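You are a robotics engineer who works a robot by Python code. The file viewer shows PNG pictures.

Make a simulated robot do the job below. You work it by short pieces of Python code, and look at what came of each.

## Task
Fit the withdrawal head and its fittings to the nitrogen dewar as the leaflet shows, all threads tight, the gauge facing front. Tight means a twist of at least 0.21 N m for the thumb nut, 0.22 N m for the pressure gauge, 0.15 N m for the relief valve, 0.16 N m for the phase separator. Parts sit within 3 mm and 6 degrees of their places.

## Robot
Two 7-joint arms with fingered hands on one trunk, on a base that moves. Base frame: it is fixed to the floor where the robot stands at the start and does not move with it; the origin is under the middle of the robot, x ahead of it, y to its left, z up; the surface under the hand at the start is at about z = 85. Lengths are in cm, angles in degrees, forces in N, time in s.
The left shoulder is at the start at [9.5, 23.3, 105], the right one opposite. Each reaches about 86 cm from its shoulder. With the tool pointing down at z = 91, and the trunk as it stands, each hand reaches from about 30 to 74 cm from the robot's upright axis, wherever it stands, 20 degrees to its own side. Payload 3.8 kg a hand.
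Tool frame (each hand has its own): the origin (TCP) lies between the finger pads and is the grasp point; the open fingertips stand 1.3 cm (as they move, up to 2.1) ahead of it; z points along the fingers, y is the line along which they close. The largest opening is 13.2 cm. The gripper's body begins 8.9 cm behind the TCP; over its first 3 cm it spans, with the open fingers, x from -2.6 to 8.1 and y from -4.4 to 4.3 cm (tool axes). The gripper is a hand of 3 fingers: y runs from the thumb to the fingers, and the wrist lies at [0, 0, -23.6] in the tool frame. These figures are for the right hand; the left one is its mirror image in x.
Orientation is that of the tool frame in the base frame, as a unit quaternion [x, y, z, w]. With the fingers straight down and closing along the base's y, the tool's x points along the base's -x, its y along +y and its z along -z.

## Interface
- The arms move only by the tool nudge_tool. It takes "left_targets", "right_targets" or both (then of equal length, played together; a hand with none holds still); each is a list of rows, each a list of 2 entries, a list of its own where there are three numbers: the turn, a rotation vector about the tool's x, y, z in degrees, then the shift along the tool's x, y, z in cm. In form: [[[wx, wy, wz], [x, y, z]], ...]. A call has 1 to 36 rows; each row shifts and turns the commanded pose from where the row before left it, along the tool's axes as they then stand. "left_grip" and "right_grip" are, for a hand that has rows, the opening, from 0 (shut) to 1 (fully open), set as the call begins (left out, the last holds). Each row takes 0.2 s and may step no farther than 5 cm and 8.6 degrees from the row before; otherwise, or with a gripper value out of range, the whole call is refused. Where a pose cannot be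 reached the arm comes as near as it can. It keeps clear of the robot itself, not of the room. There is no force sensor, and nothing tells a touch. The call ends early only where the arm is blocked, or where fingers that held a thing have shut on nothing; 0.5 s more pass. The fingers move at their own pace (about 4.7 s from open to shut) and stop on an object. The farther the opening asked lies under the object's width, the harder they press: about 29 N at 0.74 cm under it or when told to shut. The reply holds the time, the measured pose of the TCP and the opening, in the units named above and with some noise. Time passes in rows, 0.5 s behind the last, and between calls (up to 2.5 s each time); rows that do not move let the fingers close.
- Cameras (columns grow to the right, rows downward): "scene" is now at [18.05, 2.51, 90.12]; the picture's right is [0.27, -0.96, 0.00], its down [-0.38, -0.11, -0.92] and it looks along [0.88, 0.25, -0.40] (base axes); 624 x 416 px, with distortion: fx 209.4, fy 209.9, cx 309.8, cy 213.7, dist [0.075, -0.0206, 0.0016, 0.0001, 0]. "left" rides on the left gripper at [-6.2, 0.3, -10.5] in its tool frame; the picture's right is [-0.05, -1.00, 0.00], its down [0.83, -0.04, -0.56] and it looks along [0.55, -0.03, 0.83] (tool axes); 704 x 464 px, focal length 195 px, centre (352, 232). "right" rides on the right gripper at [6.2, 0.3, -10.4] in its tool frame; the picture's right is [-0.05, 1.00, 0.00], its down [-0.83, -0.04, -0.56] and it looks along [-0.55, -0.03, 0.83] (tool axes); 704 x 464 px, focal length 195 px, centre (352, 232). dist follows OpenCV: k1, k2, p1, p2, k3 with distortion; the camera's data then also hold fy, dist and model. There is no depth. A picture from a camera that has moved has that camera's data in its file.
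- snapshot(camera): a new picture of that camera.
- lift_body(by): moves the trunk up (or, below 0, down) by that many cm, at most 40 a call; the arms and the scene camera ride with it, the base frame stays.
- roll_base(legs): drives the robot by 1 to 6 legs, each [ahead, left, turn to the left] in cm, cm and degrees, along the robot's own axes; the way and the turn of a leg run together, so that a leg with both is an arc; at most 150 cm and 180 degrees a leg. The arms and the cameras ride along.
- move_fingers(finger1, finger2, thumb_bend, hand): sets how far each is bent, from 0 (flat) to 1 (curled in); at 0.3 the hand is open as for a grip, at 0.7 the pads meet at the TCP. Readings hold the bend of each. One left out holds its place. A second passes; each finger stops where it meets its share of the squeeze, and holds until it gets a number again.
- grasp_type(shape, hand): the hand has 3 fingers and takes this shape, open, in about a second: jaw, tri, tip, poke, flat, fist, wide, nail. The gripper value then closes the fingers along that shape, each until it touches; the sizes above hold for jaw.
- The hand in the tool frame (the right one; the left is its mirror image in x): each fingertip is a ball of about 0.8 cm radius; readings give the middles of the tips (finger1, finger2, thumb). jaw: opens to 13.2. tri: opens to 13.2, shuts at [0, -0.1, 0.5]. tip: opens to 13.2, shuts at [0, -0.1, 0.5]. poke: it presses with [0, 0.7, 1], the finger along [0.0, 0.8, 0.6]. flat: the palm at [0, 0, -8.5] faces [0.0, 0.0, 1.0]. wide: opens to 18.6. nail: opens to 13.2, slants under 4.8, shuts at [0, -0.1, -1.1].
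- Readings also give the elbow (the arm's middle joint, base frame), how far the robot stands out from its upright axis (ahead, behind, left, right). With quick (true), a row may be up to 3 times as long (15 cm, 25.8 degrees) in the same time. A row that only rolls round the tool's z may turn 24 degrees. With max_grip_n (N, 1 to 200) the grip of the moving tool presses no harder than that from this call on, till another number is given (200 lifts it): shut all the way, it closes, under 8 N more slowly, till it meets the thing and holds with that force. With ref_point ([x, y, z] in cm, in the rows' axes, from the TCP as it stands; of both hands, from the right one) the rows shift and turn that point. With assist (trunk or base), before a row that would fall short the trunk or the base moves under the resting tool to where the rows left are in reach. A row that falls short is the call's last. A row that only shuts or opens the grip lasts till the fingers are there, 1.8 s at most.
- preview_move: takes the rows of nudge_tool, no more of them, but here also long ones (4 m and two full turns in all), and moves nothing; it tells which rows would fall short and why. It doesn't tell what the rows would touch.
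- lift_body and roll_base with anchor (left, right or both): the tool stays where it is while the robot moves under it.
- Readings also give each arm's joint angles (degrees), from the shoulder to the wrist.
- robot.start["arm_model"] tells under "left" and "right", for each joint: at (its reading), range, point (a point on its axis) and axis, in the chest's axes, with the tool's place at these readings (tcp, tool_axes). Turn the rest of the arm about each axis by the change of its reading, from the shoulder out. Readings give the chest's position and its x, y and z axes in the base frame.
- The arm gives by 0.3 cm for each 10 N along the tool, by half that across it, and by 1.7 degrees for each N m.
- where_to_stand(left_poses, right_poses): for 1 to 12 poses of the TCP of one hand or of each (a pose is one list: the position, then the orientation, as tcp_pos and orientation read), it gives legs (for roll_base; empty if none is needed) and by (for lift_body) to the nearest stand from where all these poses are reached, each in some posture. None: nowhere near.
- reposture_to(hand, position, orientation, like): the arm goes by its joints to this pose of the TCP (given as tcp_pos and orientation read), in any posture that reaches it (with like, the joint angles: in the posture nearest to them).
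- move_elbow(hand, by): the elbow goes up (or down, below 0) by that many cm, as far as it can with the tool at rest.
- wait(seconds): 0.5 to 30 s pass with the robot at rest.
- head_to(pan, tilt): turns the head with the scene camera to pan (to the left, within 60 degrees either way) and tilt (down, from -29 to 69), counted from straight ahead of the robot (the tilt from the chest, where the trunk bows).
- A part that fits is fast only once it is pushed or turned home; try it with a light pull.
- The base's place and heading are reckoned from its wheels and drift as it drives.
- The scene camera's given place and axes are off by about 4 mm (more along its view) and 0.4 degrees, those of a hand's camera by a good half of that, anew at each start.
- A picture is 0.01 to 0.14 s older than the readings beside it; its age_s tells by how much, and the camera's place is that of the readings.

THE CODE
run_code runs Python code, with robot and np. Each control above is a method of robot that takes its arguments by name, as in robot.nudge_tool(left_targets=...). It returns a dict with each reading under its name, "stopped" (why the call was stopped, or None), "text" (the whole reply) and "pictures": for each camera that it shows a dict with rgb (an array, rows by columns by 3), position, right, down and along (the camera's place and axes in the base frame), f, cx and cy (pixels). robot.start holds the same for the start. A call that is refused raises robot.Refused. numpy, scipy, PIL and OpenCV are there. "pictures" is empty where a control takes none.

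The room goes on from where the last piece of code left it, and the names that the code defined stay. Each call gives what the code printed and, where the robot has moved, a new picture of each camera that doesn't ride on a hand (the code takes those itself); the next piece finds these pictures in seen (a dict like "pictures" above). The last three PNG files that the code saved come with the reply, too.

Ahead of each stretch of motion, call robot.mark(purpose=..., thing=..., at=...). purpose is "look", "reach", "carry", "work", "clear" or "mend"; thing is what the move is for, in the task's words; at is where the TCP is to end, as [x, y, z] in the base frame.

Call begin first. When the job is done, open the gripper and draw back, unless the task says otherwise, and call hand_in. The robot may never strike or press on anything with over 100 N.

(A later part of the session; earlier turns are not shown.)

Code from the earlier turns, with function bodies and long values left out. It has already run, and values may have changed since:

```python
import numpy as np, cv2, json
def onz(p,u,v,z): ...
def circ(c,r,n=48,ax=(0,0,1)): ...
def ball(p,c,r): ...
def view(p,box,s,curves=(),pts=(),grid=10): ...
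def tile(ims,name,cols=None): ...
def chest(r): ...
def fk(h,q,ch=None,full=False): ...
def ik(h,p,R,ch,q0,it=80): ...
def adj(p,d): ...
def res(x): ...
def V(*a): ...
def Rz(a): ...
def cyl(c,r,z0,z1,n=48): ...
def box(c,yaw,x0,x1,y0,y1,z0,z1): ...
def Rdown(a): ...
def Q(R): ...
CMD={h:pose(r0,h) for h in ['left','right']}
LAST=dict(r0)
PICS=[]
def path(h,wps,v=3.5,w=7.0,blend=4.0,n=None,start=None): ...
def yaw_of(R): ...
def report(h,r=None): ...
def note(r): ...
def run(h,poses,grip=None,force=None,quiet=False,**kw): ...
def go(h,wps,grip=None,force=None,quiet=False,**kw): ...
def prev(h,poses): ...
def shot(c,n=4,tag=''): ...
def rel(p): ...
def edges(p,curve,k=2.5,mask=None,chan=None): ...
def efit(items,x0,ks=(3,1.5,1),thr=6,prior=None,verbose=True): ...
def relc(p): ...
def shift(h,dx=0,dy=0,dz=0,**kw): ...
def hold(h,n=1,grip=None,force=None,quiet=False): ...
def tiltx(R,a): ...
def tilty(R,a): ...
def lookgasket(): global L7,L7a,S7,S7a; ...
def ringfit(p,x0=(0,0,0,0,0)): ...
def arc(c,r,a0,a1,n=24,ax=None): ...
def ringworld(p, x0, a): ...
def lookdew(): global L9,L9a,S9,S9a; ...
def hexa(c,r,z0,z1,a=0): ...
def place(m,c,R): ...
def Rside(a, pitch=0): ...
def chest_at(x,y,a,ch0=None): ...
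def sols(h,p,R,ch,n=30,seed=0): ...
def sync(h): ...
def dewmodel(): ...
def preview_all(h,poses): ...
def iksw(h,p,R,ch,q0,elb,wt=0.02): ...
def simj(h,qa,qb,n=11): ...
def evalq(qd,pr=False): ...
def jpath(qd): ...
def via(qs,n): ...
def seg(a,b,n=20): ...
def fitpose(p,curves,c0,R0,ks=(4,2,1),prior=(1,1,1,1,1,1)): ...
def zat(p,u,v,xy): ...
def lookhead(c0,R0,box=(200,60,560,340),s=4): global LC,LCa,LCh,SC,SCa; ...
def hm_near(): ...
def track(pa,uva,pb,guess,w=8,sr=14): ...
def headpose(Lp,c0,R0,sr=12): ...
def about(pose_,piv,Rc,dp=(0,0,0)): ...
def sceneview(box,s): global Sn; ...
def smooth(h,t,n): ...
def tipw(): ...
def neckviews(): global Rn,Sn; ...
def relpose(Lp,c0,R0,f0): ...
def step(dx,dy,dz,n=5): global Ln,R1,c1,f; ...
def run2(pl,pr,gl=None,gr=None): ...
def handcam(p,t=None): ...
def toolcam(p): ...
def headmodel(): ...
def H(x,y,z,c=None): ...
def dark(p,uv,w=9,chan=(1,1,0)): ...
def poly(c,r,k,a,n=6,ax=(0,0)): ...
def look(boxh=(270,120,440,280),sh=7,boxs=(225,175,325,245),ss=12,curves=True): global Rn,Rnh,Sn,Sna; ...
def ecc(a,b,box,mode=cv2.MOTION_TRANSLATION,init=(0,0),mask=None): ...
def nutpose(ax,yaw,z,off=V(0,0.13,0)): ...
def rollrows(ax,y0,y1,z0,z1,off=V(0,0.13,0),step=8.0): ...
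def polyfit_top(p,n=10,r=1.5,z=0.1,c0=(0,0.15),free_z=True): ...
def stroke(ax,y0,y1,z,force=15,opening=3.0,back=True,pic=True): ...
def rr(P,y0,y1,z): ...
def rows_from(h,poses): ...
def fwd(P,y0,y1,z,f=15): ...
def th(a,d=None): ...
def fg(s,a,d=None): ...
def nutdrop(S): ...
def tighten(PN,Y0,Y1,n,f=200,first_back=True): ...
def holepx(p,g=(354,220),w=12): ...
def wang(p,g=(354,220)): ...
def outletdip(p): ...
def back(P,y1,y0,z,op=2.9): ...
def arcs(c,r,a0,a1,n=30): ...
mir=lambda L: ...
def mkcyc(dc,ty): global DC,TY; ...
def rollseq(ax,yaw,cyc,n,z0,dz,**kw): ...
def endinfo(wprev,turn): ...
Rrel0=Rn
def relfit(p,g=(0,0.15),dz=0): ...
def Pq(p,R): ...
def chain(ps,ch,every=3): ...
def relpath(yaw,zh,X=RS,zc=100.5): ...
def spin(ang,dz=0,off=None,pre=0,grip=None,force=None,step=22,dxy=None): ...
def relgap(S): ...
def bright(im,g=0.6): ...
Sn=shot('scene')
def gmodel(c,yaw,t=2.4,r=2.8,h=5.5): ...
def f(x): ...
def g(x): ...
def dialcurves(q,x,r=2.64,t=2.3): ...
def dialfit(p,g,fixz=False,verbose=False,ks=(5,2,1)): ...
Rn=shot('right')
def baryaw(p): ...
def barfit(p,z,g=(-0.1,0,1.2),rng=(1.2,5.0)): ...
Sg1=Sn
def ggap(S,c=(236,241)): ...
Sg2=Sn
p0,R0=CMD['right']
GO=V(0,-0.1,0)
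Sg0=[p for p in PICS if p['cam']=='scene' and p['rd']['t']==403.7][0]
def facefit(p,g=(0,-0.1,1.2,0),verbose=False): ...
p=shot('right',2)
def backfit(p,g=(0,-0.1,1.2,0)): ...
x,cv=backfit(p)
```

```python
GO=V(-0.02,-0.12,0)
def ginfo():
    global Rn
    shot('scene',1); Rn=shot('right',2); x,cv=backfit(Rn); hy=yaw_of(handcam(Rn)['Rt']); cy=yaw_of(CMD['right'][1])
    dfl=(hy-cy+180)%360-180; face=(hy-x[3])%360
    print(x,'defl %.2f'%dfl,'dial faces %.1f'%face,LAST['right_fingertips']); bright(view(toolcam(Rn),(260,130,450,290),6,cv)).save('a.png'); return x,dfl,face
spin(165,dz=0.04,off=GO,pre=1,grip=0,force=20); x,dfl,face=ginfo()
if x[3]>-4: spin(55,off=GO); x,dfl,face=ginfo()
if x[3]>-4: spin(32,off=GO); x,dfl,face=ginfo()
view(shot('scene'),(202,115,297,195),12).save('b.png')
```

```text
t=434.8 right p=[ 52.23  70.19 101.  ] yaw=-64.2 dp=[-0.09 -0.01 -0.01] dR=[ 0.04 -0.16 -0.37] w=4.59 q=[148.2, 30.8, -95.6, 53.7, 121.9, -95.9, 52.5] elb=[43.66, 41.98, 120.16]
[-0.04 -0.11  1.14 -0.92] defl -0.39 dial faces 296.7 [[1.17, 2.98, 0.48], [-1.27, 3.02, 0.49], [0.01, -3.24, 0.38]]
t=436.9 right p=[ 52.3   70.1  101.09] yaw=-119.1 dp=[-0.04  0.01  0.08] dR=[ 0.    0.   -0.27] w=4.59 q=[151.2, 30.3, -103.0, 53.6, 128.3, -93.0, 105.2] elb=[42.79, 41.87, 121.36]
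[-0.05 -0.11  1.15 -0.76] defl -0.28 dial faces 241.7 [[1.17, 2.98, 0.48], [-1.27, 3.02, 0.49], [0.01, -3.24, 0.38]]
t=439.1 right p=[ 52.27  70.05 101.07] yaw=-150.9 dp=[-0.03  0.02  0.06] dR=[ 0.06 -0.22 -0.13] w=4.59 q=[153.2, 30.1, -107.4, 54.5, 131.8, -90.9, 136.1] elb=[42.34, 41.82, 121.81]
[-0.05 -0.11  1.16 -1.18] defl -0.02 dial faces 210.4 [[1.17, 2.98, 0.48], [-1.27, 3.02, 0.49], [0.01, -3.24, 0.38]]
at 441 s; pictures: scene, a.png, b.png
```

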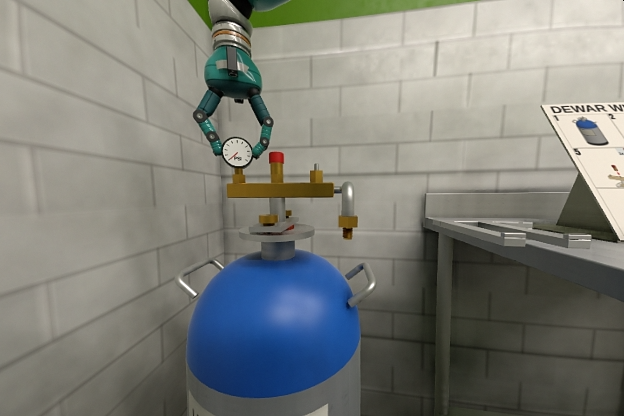

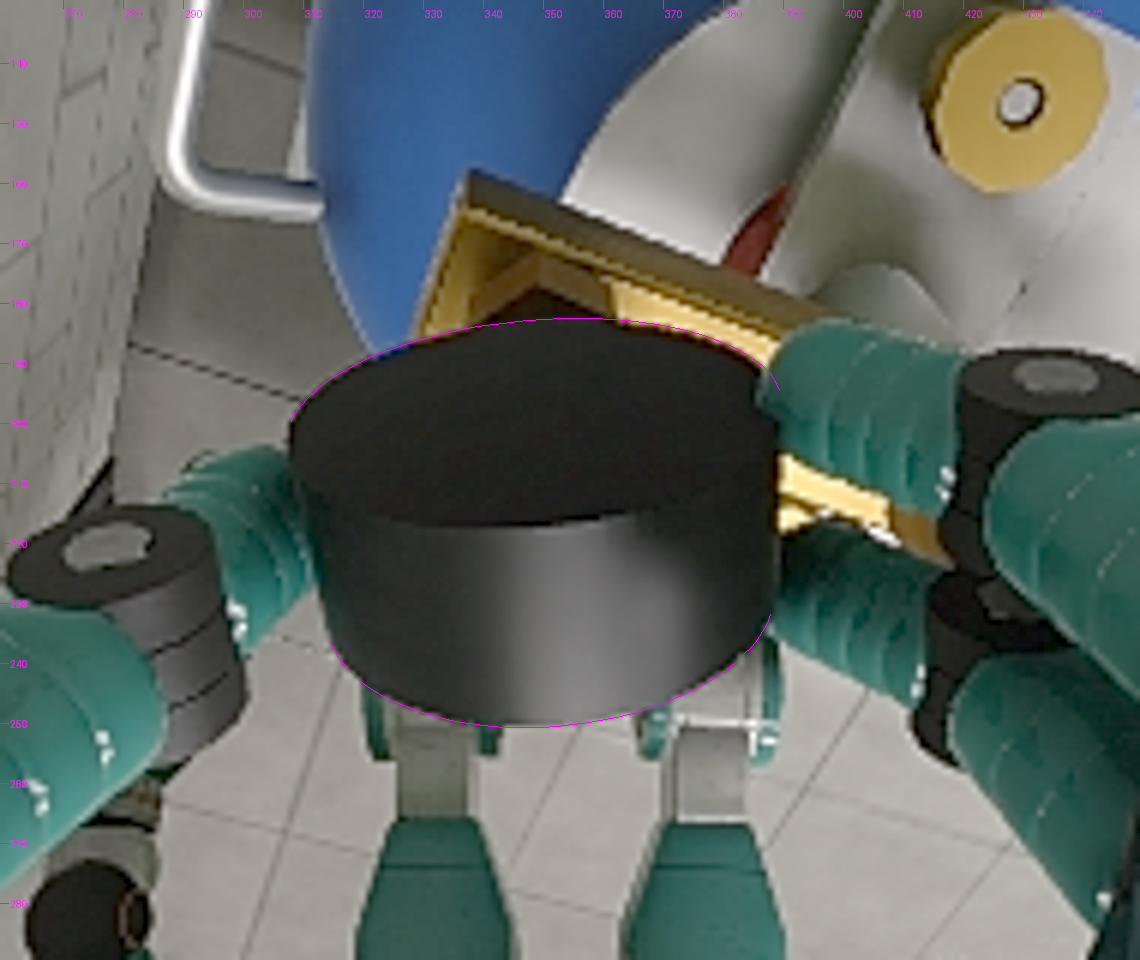

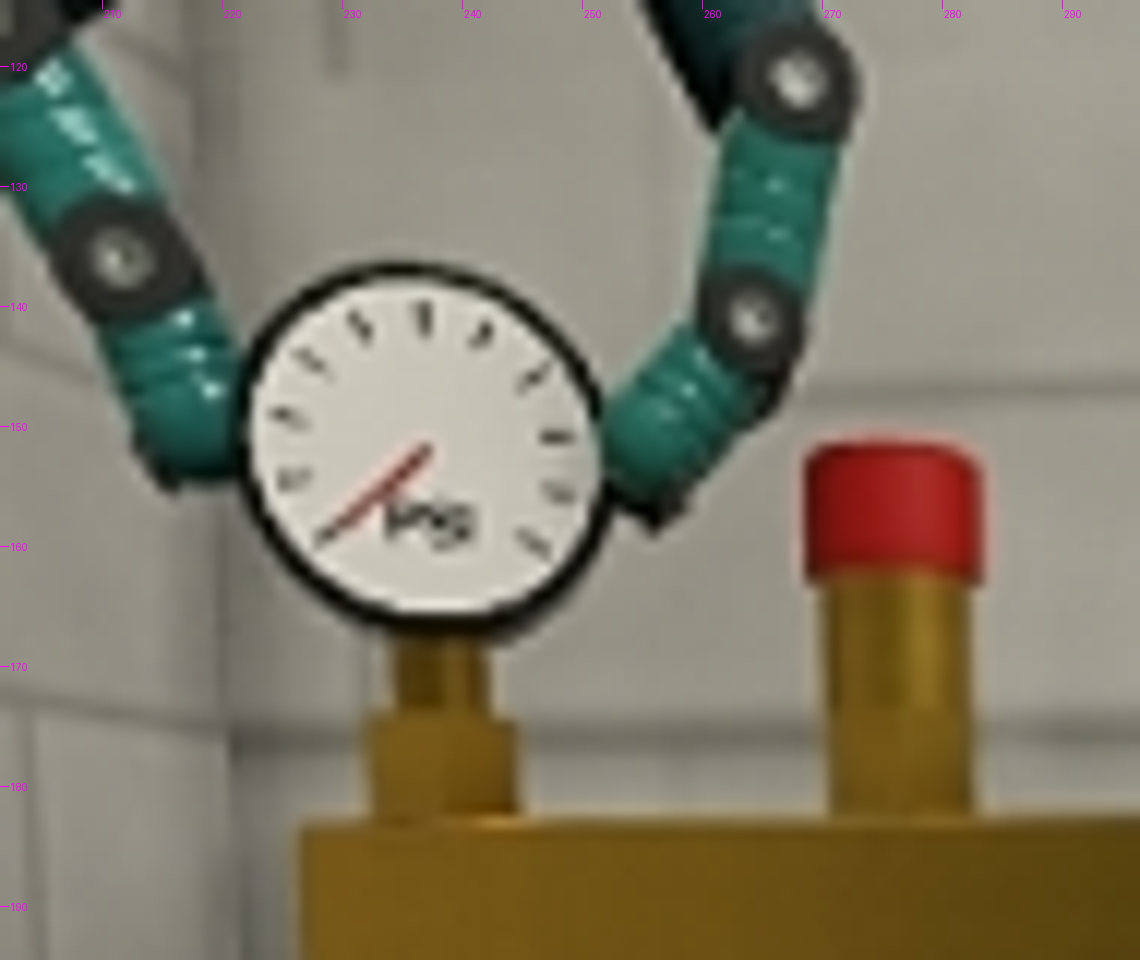

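```python
spin(15,off=GO,force=200,grip=0); x,dfl,face=ginfo()
if x[3]>-6: spin(8,off=GO); x,dfl,face=ginfo()
view(shot('scene'),(202,115,297,195),12).save('b.png')
```

```text
t=444.1 right p=[ 52.2   70.01 100.98] yaw=-165.6 dp=[-0.07 -0.   -0.03] dR=[ 0.01 -0.11  0.16] w=4.53 q=[153.6, 30.0, -108.6, 54.5, 133.0, -90.6, 150.4] elb=[42.14, 41.86, 122.34]
[-0.04 -0.11  1.15 -2.39] defl 0.18 dial faces 196.8 [[1.24, 2.88, 0.52], [-1.27, 3.02, 0.49], [0.01, -3.24, 0.38]]
t=445.7 right p=[ 52.19  70.02 100.97] yaw=-173.2 dp=[-0.07  0.01 -0.04] dR=[-0.13  0.22  0.57] w=4.53 q=[153.8, 29.7, -109.2, 54.1, 133.6, -90.5, 157.6] elb=[42.23, 42.05, 122.26]
[-0.03 -0.09  1.15 -2.57] defl 0.61 dial faces 189.4 [[1.24, 2.88, 0.52], [-1.27, 3.02, 0.49], [0.01, -3.24, 0.38]]
at 448 s; pictures: scene, a.png, b.png
```

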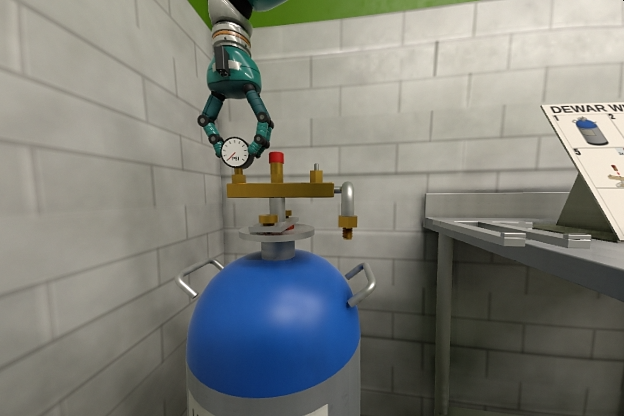

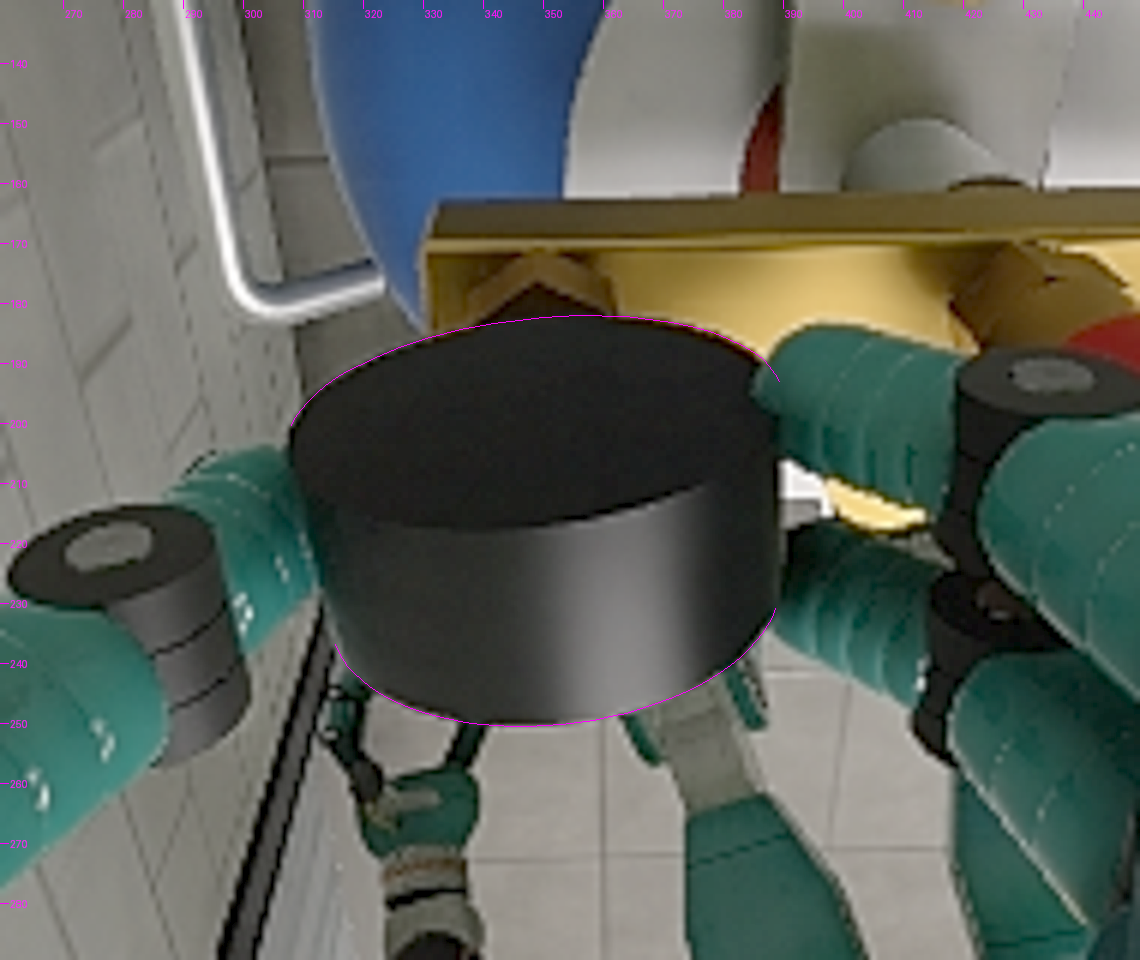

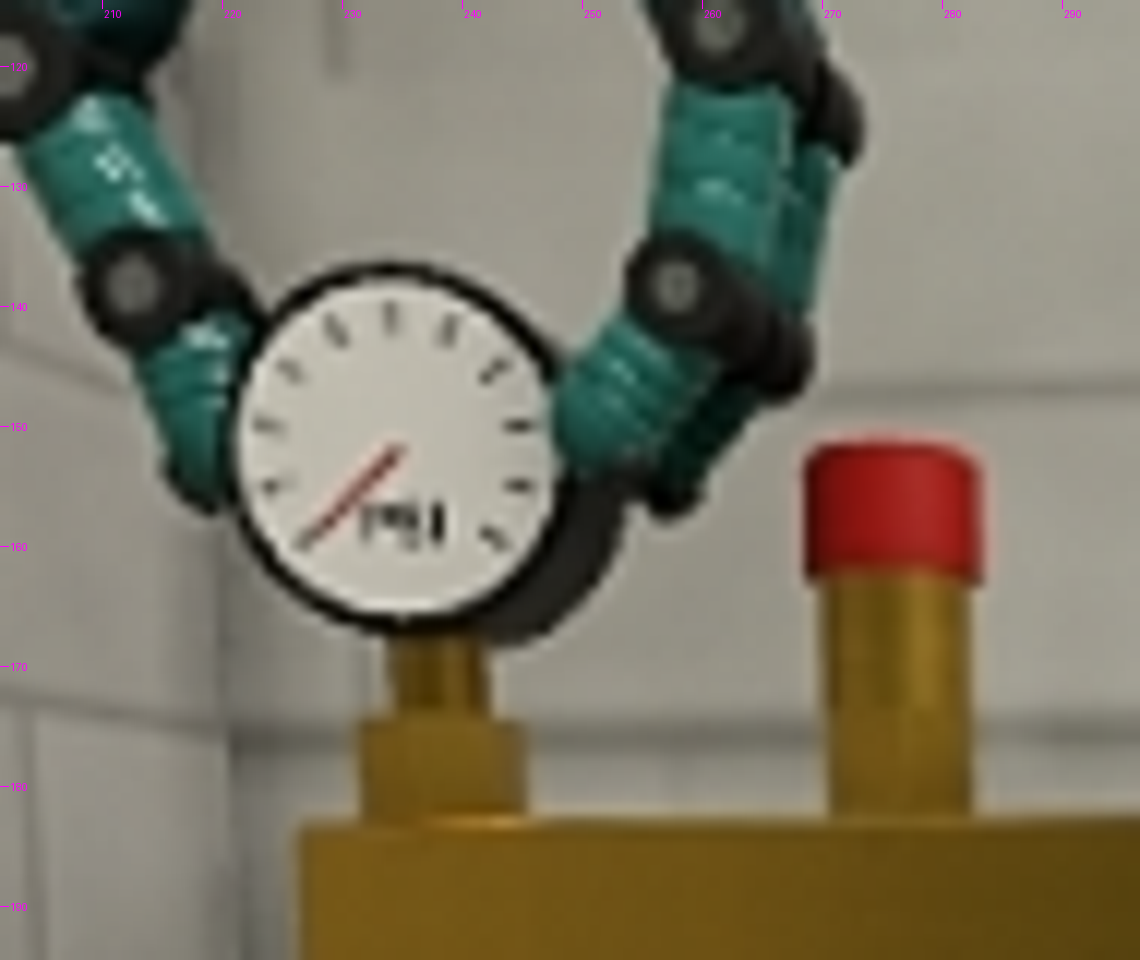

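```python
spin(3.3,off=GO); x,dfl,face=ginfo()
q=toolcam(Rn)
def be(x,z,xx): t=np.linspace(1.5,5.5,30); return np.c_[xx+x[0]-t*np.tan(np.radians(x[1])),t,np.full(30,z)]
b=efit([(q,lambda x:be(x,8.75,1.25))],[0,2],ks=(4,2,1)); print('bar in tool',b,'dial minus bar',b[1]-x[3])
```

```text
t=450.8 right p=[ 52.05  70.11 100.96] yaw=-176.8 dp=[-0.2   0.1  -0.05] dR=[-0.12  0.34  0.31] w=4.5 q=[154.9, 29.2, -111.9, 53.8, 136.2, -89.9, 160.3] elb=[41.9, 42.31, 122.63]
[ 0.09 -0.06  1.15 -4.67] defl -0.04 dial faces 187.5 [[1.24, 2.88, 0.52], [-1.27, 3.02, 0.49], [0.01, -3.15, 0.38]]
fit [-0.34, 2.281] med 0.25 [21]
bar in tool [-0.34  2.28] dial minus bar 6.948489409487572
at 451 s; pictures: scene, a.png
```

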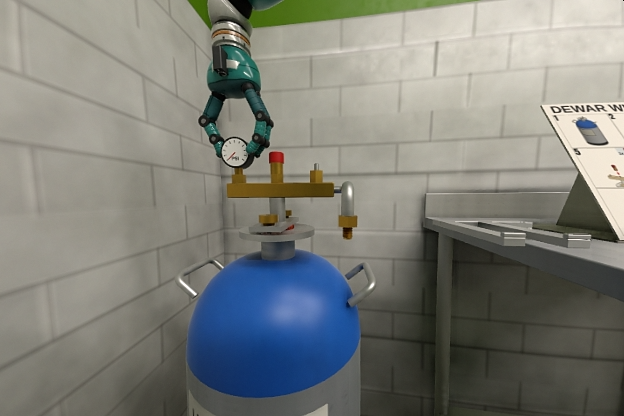

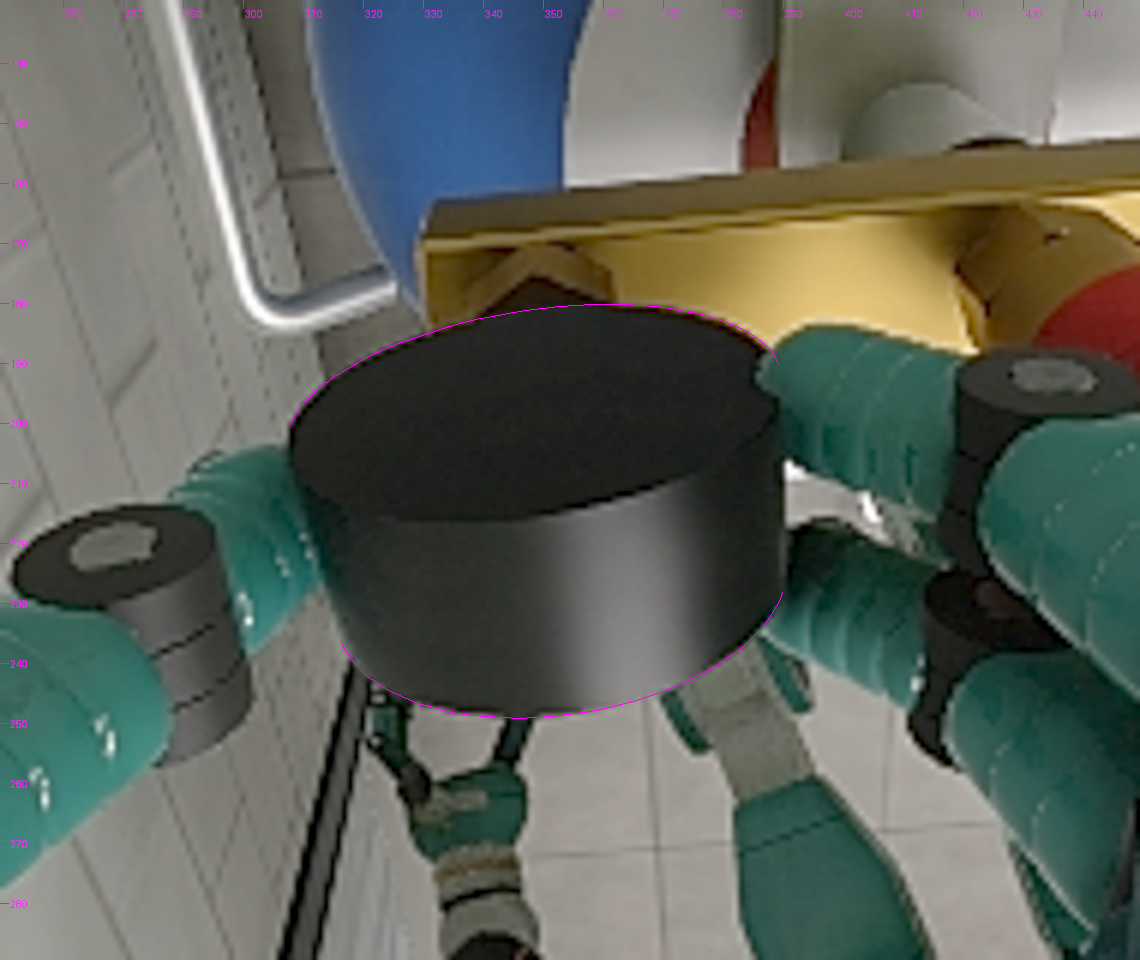

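```python
a=onz(q,335,162.8,8.73); b_=onz(q,445,153.3,8.73); print(a,b_,np.degrees(np.arctan2(-(b_-a)[0],(b_-a)[1])))
def be(x,z,xx,t0=-1,t1=9): t=np.linspace(t0,t1,40); return np.c_[xx+x[0]-t*np.tan(np.radians(x[1])),t,np.full(40,z)]
b=efit([(q,lambda x:be(x,8.73,1.25))],[0.1,-1.5],ks=(3,2,1)); print('bar in tool',b,'dial ccw of bar',b[1]-x[3])
bright(view(q,(280,100,520,270),5,[be(b,8.73,1.25)])).save('a.png')
print(yaw_of(handcam(Rn)['Rt']))
```

```text
[ 1.37 -1.51  8.73] [1.72 8.89 8.73] -1.8913615026341752
fit [0.206, -2.164] med 0.11 [38]
bar in tool [ 0.21 -2.16] dial ccw of bar 2.5032182493261
-177.13920421931482
at 451 s; pictures: a.png
```

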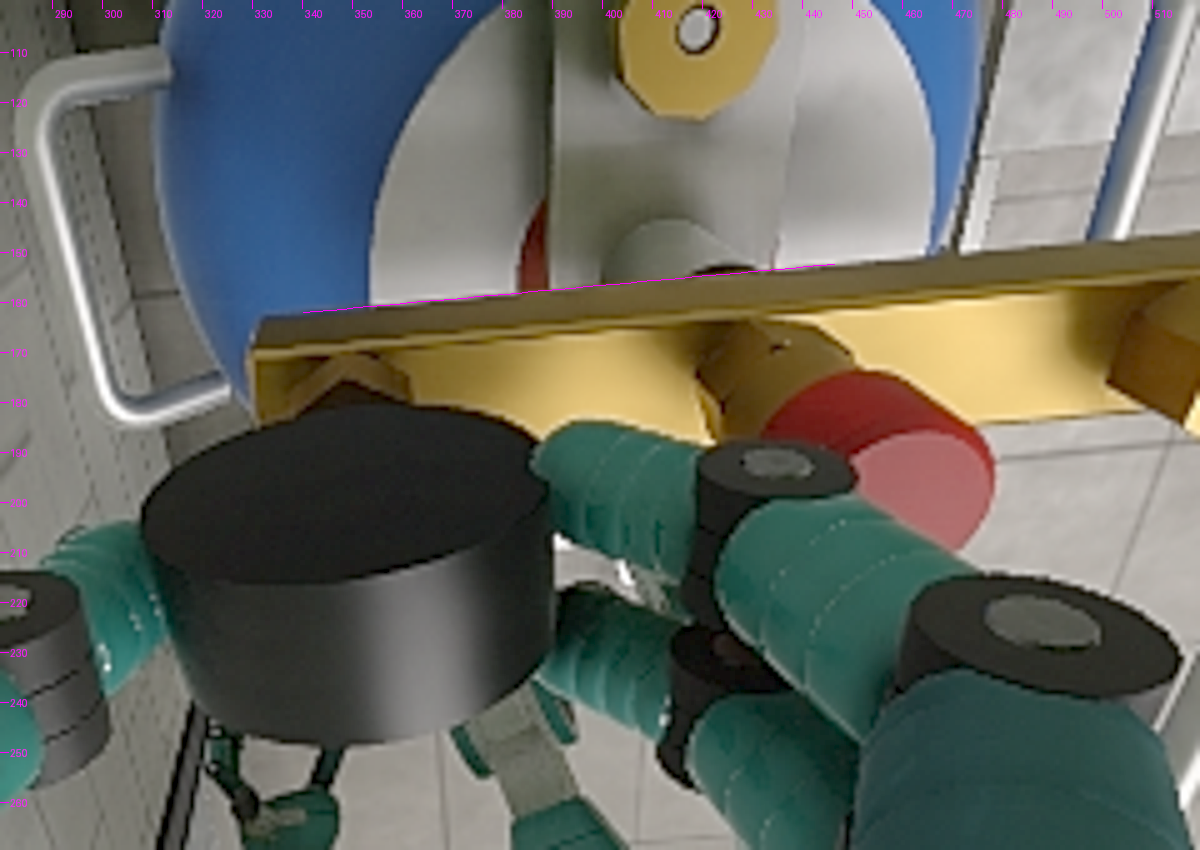

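```python
for p in PICS[-40:]:
    if p['cam']=='right':
        cy=yaw_of(p['cmd']['right'][1])
        if cy<-140:
            z=p['cmd']['right'][0][2]-92.28; qq=toolcam(p)
            b=efit([(qq,lambda x:be(x,z,1.25))],[0.1,cy+175],ks=(4,2,1),verbose=False); print(p['rd']['t'],round(cy,1),b,'give %.2f'%(b[1]-(cy+175)))
```

```text
407.3 -172.8 [0.13 2.07] give -0.13
416.1 -172.8 [0.23 2.05] give -0.15
425.7 -172.8 [0.1  1.75] give -0.45
439.1 -150.8 [ 0.09 23.95] give -0.25
444.1 -165.8 [0.05 9.31] give 0.11
445.7 -173.8 [0.07 1.64] give 0.44
450.8 -177.1 [ 0.21 -2.17] give -0.07
at 451 s; pictures: none, as the robot has not moved
```

```python
A=handcam(Rrel0); N=handcam([p for p in PICS if p['cam']=='right' and p['rd']['t']==214.4][0])
for p,pts in ((A,[(143,5),(326,260)]),(N,[(650,5),(478,213)])):
    print([np.round(onz(p,u,v,85.0),1) for u,v in pts])
def wheelfit(p,c0,z):
    best=None
    for a0 in (0,8,15,22):
        def cv(x): a=np.radians(x[2]+30*np.arange(13)); P=np.c_[x[0]+x[3]*np.cos(a),x[1]+x[3]*np.sin(a),np.full(13,z)]; return np.vstack([np.linspace(P[i],P[i+1],6,endpoint=False) for i in range(12)])
        x=efit([(p,cv)],[c0[0],c0[1],a0,2.5],ks=(4,2,1),verbose=True)
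    return x,cv(x)
x1,c1=wheelfit(A,(56.1,-9.75),88.1); x2,c2=wheelfit(N,(56.1,-9.75),88.1)
tile([view(A,(260,20,360,130),6,[c1]),view(N,(435,30,545,145),6,[c2])],'a.png',2)
```

```text
[array([ 66.8, -18. ,  85. ]), array([62.9, 10.1, 85. ])]
[array([63.4, -0.6, 85. ]), array([ 65.2, -17.1,  85. ])]
fit [56.196, -9.962, 6.365, 2.612] med 0.11 [72]
fit [56.197, -9.963, 6.307, 2.612] med 0.1 [72]
fit [56.196, -9.962, 6.319, 2.612] med 0.11 [72]
fit [56.213, -9.937, 23.049, 2.615] med 0.45 [52]
fit [56.123, -9.728, 6.181, 2.592] med 0.1 [72]
fit [56.124, -9.727, 6.143, 2.592] med 0.11 [72]
fit [56.123, -9.727, 6.279, 2.592] med 0.1 [72]
fit [56.131, -9.751, 26.332, 2.592] med 0.36 [47]
at 451 s; pictures: a.png
```

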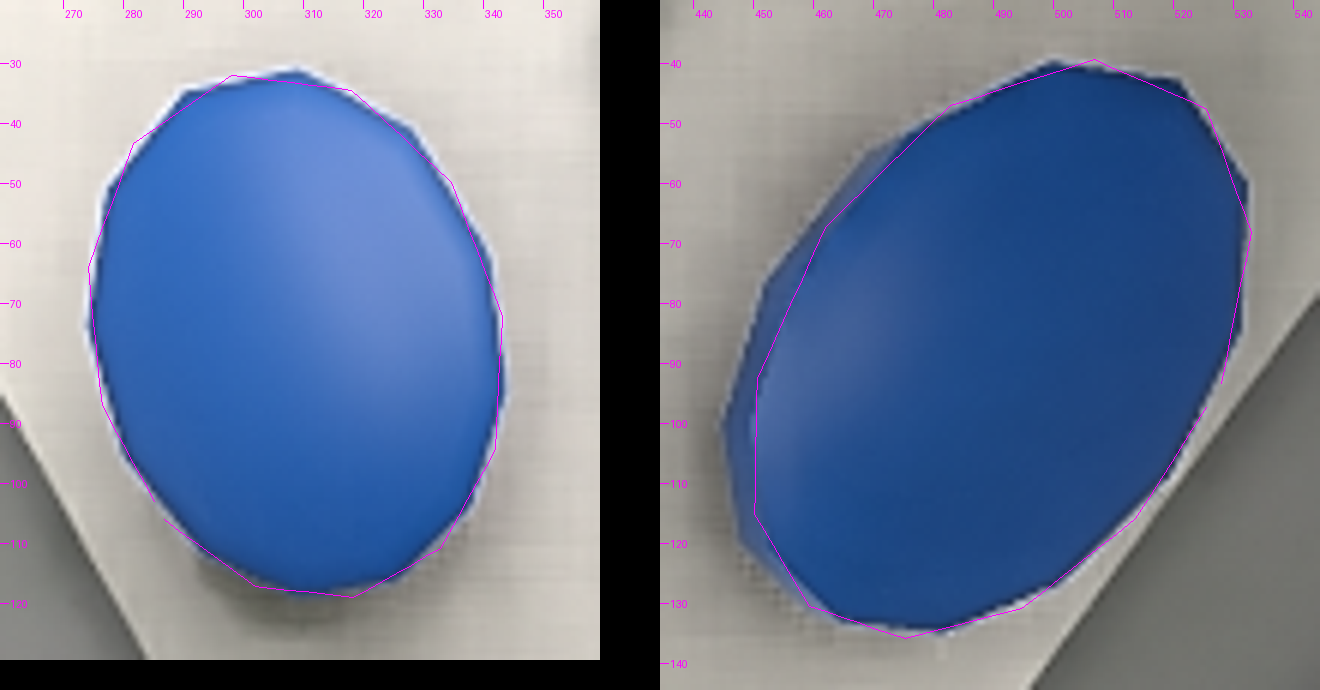

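```python
HW=V(56.16,-9.85,88.0)
robot.mark(purpose='reach',thing='handwheel',at=HW.tolist())
p0,R0=CMD['right']
wps=[(p0+V(0,0,4.2),Rdown(-175)),(V(52.6,61,104.8),Rdown(-168)),(V(53.5,46,101.5),Rdown(-152)),(V(55,15,99),Rdown(-120)),(V(56,-6,97),Rdown(-100)),(HW+V(0,0,5),Rdown(-98.7))]
ps=[CMD['right']]+path('right',wps,v=4.5,blend=3); print(len(ps))
if prev('right',ps):
    run('right',ps,grip=6.6)
    Rn=shot('right'); Rw0=Rn; Sn=shot('scene')
    def wcv(x,r=2.6): a=np.radians(x[3]+30*np.arange(13)); P=np.c_[x[0]+r*np.cos(a),x[1]+r*np.sin(a),np.full(13,x[2])]; return np.vstack([np.linspace(P[i],P[i+1],6,endpoint=False) for i in range(12)])
    def wfit(p,g,r=2.6): return efit([(toolcam(p),lambda x:wcv(x,r))],g,ks=(4,2,1))
    x=wfit(Rn,[0,0,4.9,15]); view(toolcam(Rn),(280,130,430,260),7,[wcv(x)]).save('a.png'); view(Sn,(205,125,375,255),7).save('b.png')
```

```text
22
every row is in reach
t=457.3 right p=[55.97 -9.85 92.66] yaw=-99.1 dp=[-0.19  0.   -0.34] dR=[ 0.34  0.14 -0.38] w=6.5 q=[117.3, 133.1, -90.7, 75.4, 104.3, -96.0, 3.0] elb=[27.03, -4.07, 112.41]
fit [0.233, 0.13, 4.548, 15.025] med 0.09 [71]
at 457 s; pictures: scene, a.png, b.png
```

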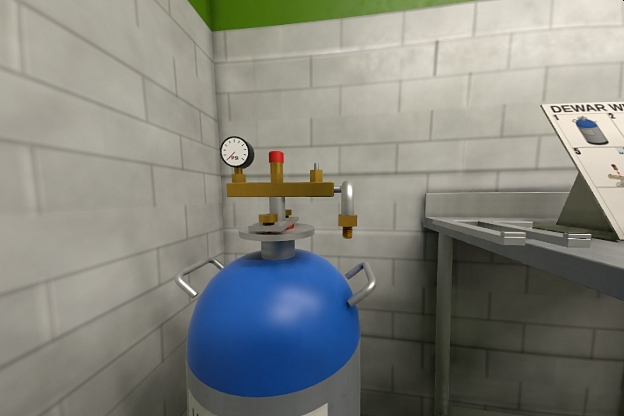

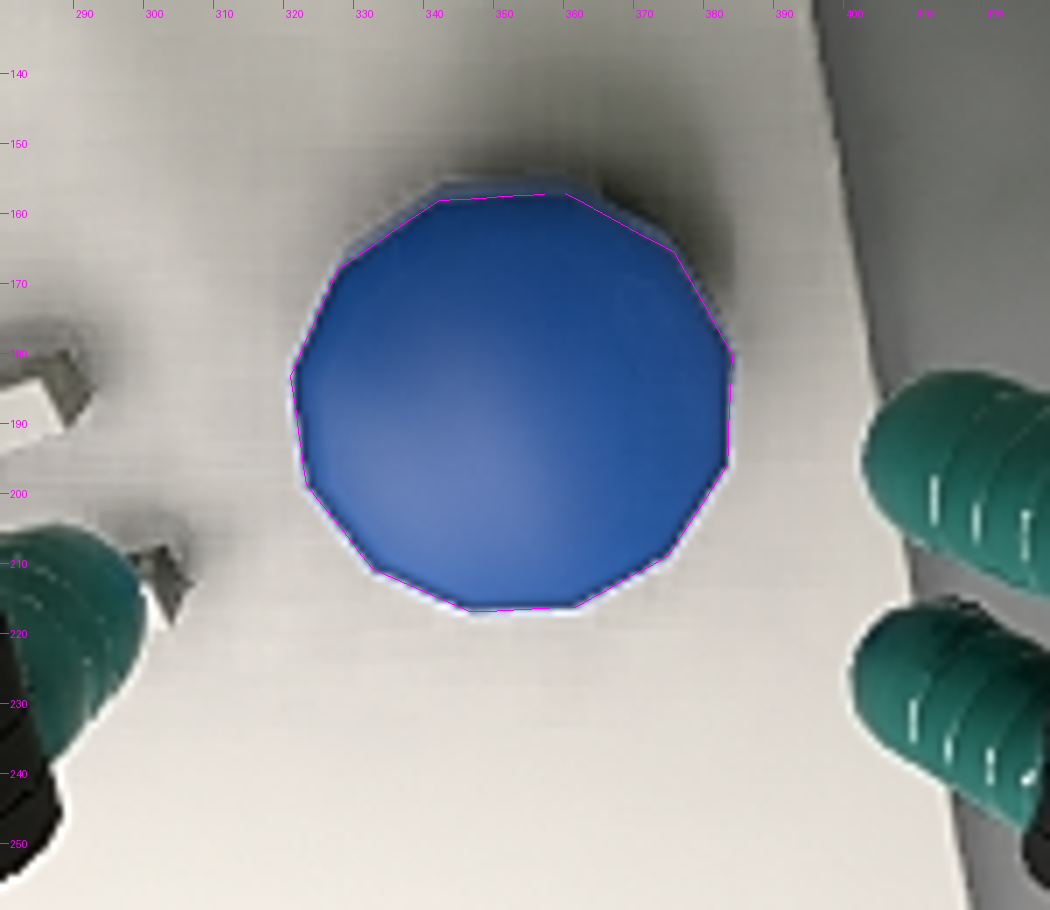

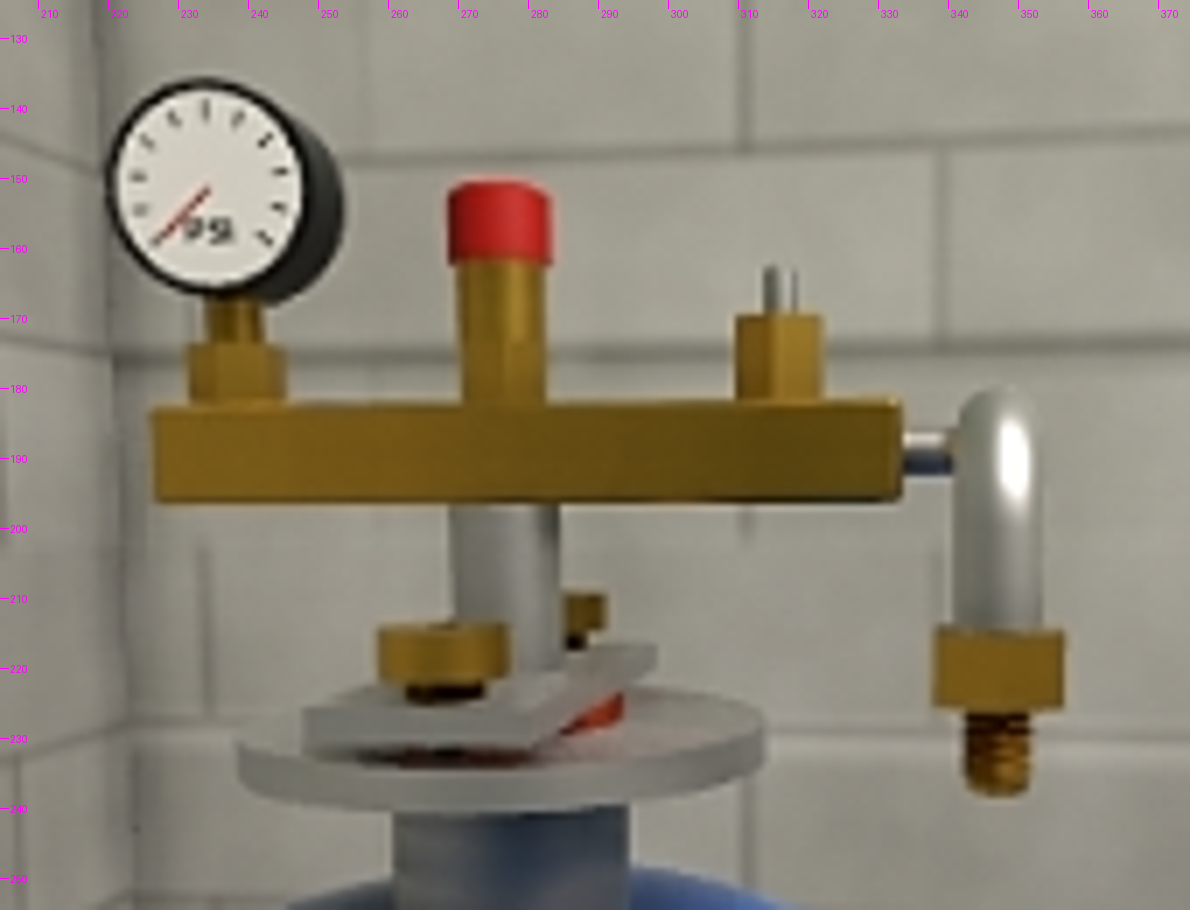

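```python
p0,R0=CMD['right']; tg=(p0+R0@V(x[0],x[1]-0.05,4.55),R0)
run('right',smooth('right',tg,4),grip=5.8)
p=shot('right',2); x=wfit(p,[0,0.05,0,15])
if np.hypot(x[0],x[1]-0.05)<0.35 and abs(x[2])<0.3:
    p0,R0=CMD['right']; run('right',[(p0+R0@V(x[0],x[1]-0.05,x[2]),R0)]*3,grip=0,force=22)
Rn=shot('right'); Rw1=Rn; x=wfit(Rn,[0,0.05,0,15]); print(LAST['right_fingertips']); view(toolcam(Rn),(270,150,440,290),7,[wcv(x)]).save('a.png')
```

```text
t=458.4 right p=[55.89 -9.6  88.15] yaw=-99.1 dp=[-0.38  0.03 -0.3 ] dR=[ 0.25  0.06 -0.38] w=5.75 q=[117.1, 133.8, -98.3, 79.4, 105.9, -87.8, 4.2] elb=[26.75, -4.12, 112.03]
fit [-0.082, 0.131, 0.031, 13.632] med 0.1 [71]
t=459.5 right p=[56.11 -9.59 88.05] yaw=-99.1 dp=[-0.23  0.14 -0.37] dR=[ 0.25  0.06 -0.38] w=4.36 q=[117.1, 133.5, -98.4, 78.9, 106.0, -87.8, 4.0] elb=[26.76, -4.29, 111.94]
fit [-0.036, 0.03, 0.036, 14.443] med 0.1 [70]
[[1.22, 2.93, 0.56], [-1.2, 3.09, 0.67], [0.02, -3.09, 0.48]]
at 459 s; pictures: scene, a.png
```

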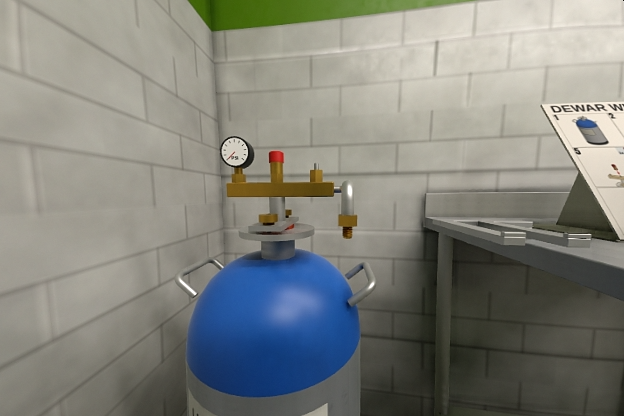

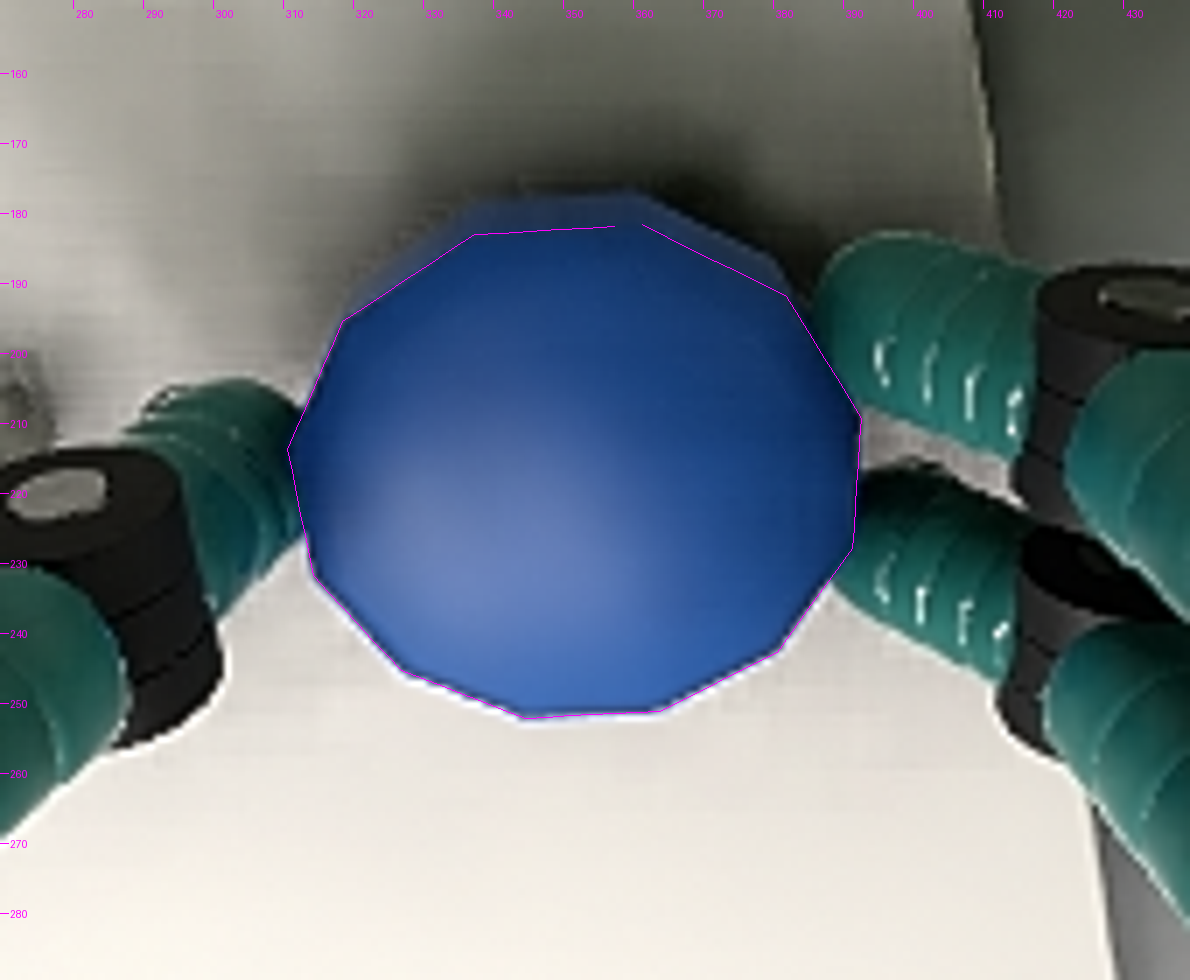

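```python
ST=V(53.37,56.2,98.05); WO=V(-0.03,0.03,0)
robot.mark(purpose='carry',thing='handwheel',at=[53.37,56.2,99.3])
CMD['right']=(CMD['right'][0]+V(-0.12,0,-0.28),CMD['right'][1]); p0,R0=CMD['right']; tg=nutpose(ST,-100.3,101.4,WO)
wps=[(p0+V(0,0.3,7),None),(V(55,20,99),None),(V(53.6,50,102.2),tg[1]),(tg[0]+V(0,-0.5,0.5),None),tg]
ps=path('right',wps,v=4.4,blend=3); print(len(ps))
if prev('right',ps):
    run('right',ps)
    look(boxh=(270,60,440,270),sh=5,boxs=(285,125,345,190),ss=15,curves=False); x=wfit(Rn,[0,0.05,0,15])
```

```text
19
every row is in reach
t=463.8 right p=[ 53.51  56.23 101.77] yaw=-100.6 dp=[ 0.16 -0.    0.37] dR=[-0.25 -0.06 -0.25] w=4.24 q=[136.6, 56.9, -74.2, 85.7, 110.6, -104.4, 98.6] elb=[50.08, 27.79, 116.96]
fit [-0.023, 0.094, -0.019, 14.31] med 0.14 [64]
at 464 s; pictures: scene, a.png, b.png
```

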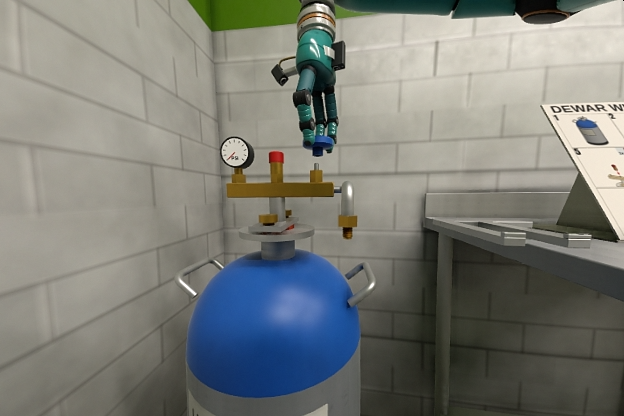

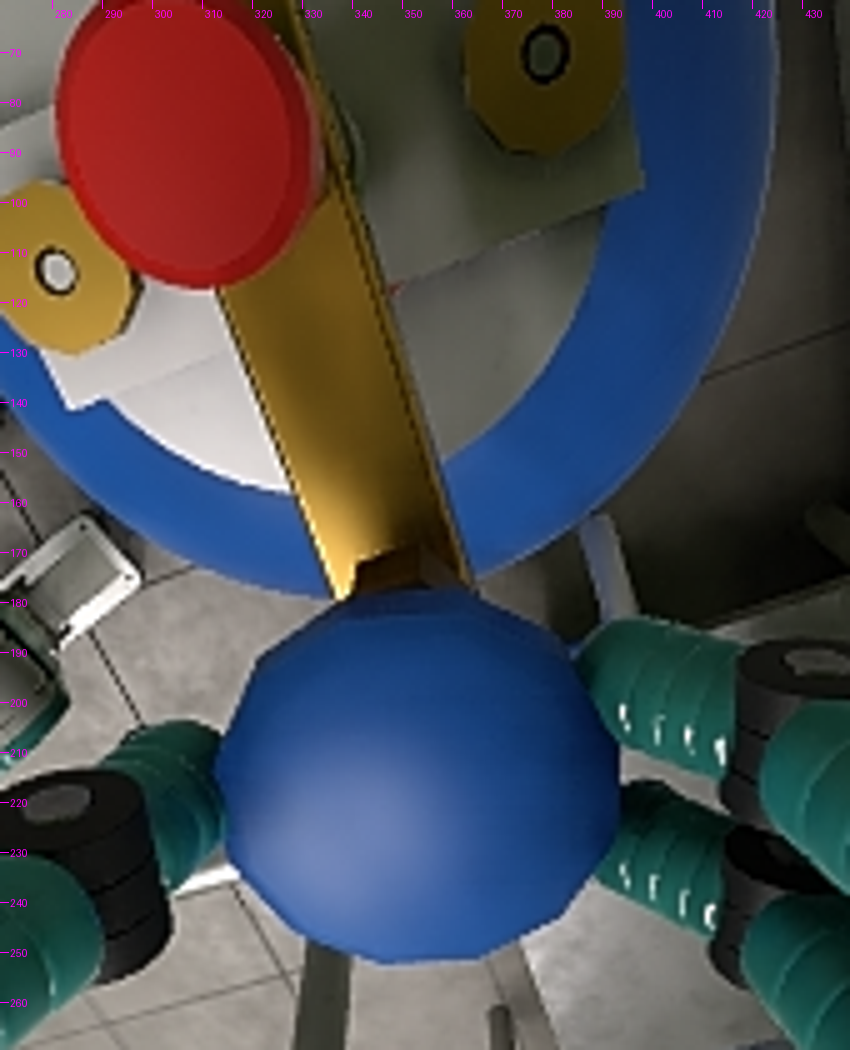

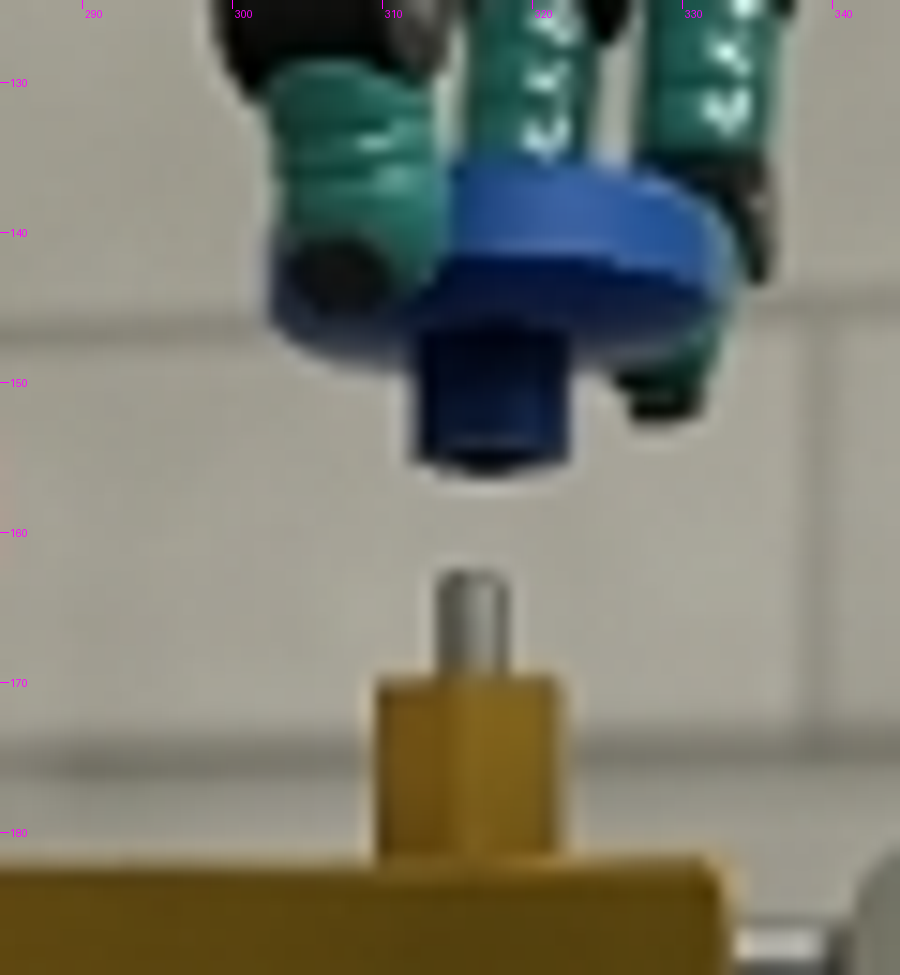

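```python
b=barfit(Rn,7.15,(0,-15.6,1.27),(2.2,5.2))
p0,R0=CMD['right']; hub=V(x[0],x[1],0)
nrm=V(-np.sin(np.radians(b[1])),np.cos(np.radians(b[1])),0); dn=(V(0,b[0],0)-hub)@nrm; nW=R0@nrm
rt=V(0.19,-0.98,0); dv=np.linalg.solve(np.array([nW[:2],rt[:2]]),[dn,-0.23]); print(dn,nW,dv)
p1=p0+V(dv[0],dv[1],0); Sprev=Sn
run('right',[(p1+V(0,0,-z),R0) for z in (0.35,0.8,1.1)])
look(boxh=(270,60,440,270),sh=5,boxs=(285,125,345,190),ss=15,curves=False); x=wfit(Rn,[0,0.05,0,15]); b=barfit(Rn,6.05,(0,-15.6,1.27),(2.2,5.2))
```

```text
fit [-0.083, -15.419, 1.253] med 0.1 [24, 25]
-0.1644487864512662 [1.   0.09 0.  ] [-0.18  0.2 ]
t=464.6 right p=[ 53.26  56.35 100.67] yaw=-100.6 dp=[ 0.1  -0.08  0.37] dR=[-0.18 -0.15 -0.25] w=4.24 q=[135.5, 56.9, -74.3, 87.2, 110.0, -103.2, 99.4] elb=[50.01, 27.99, 116.46]
fit [-0.024, 0.093, -0.023, 13.985] med 0.12 [64]
fit [0.055, -15.492, 1.253] med 0.08 [23, 24]
at 465 s; pictures: scene, a.png, b.png
```

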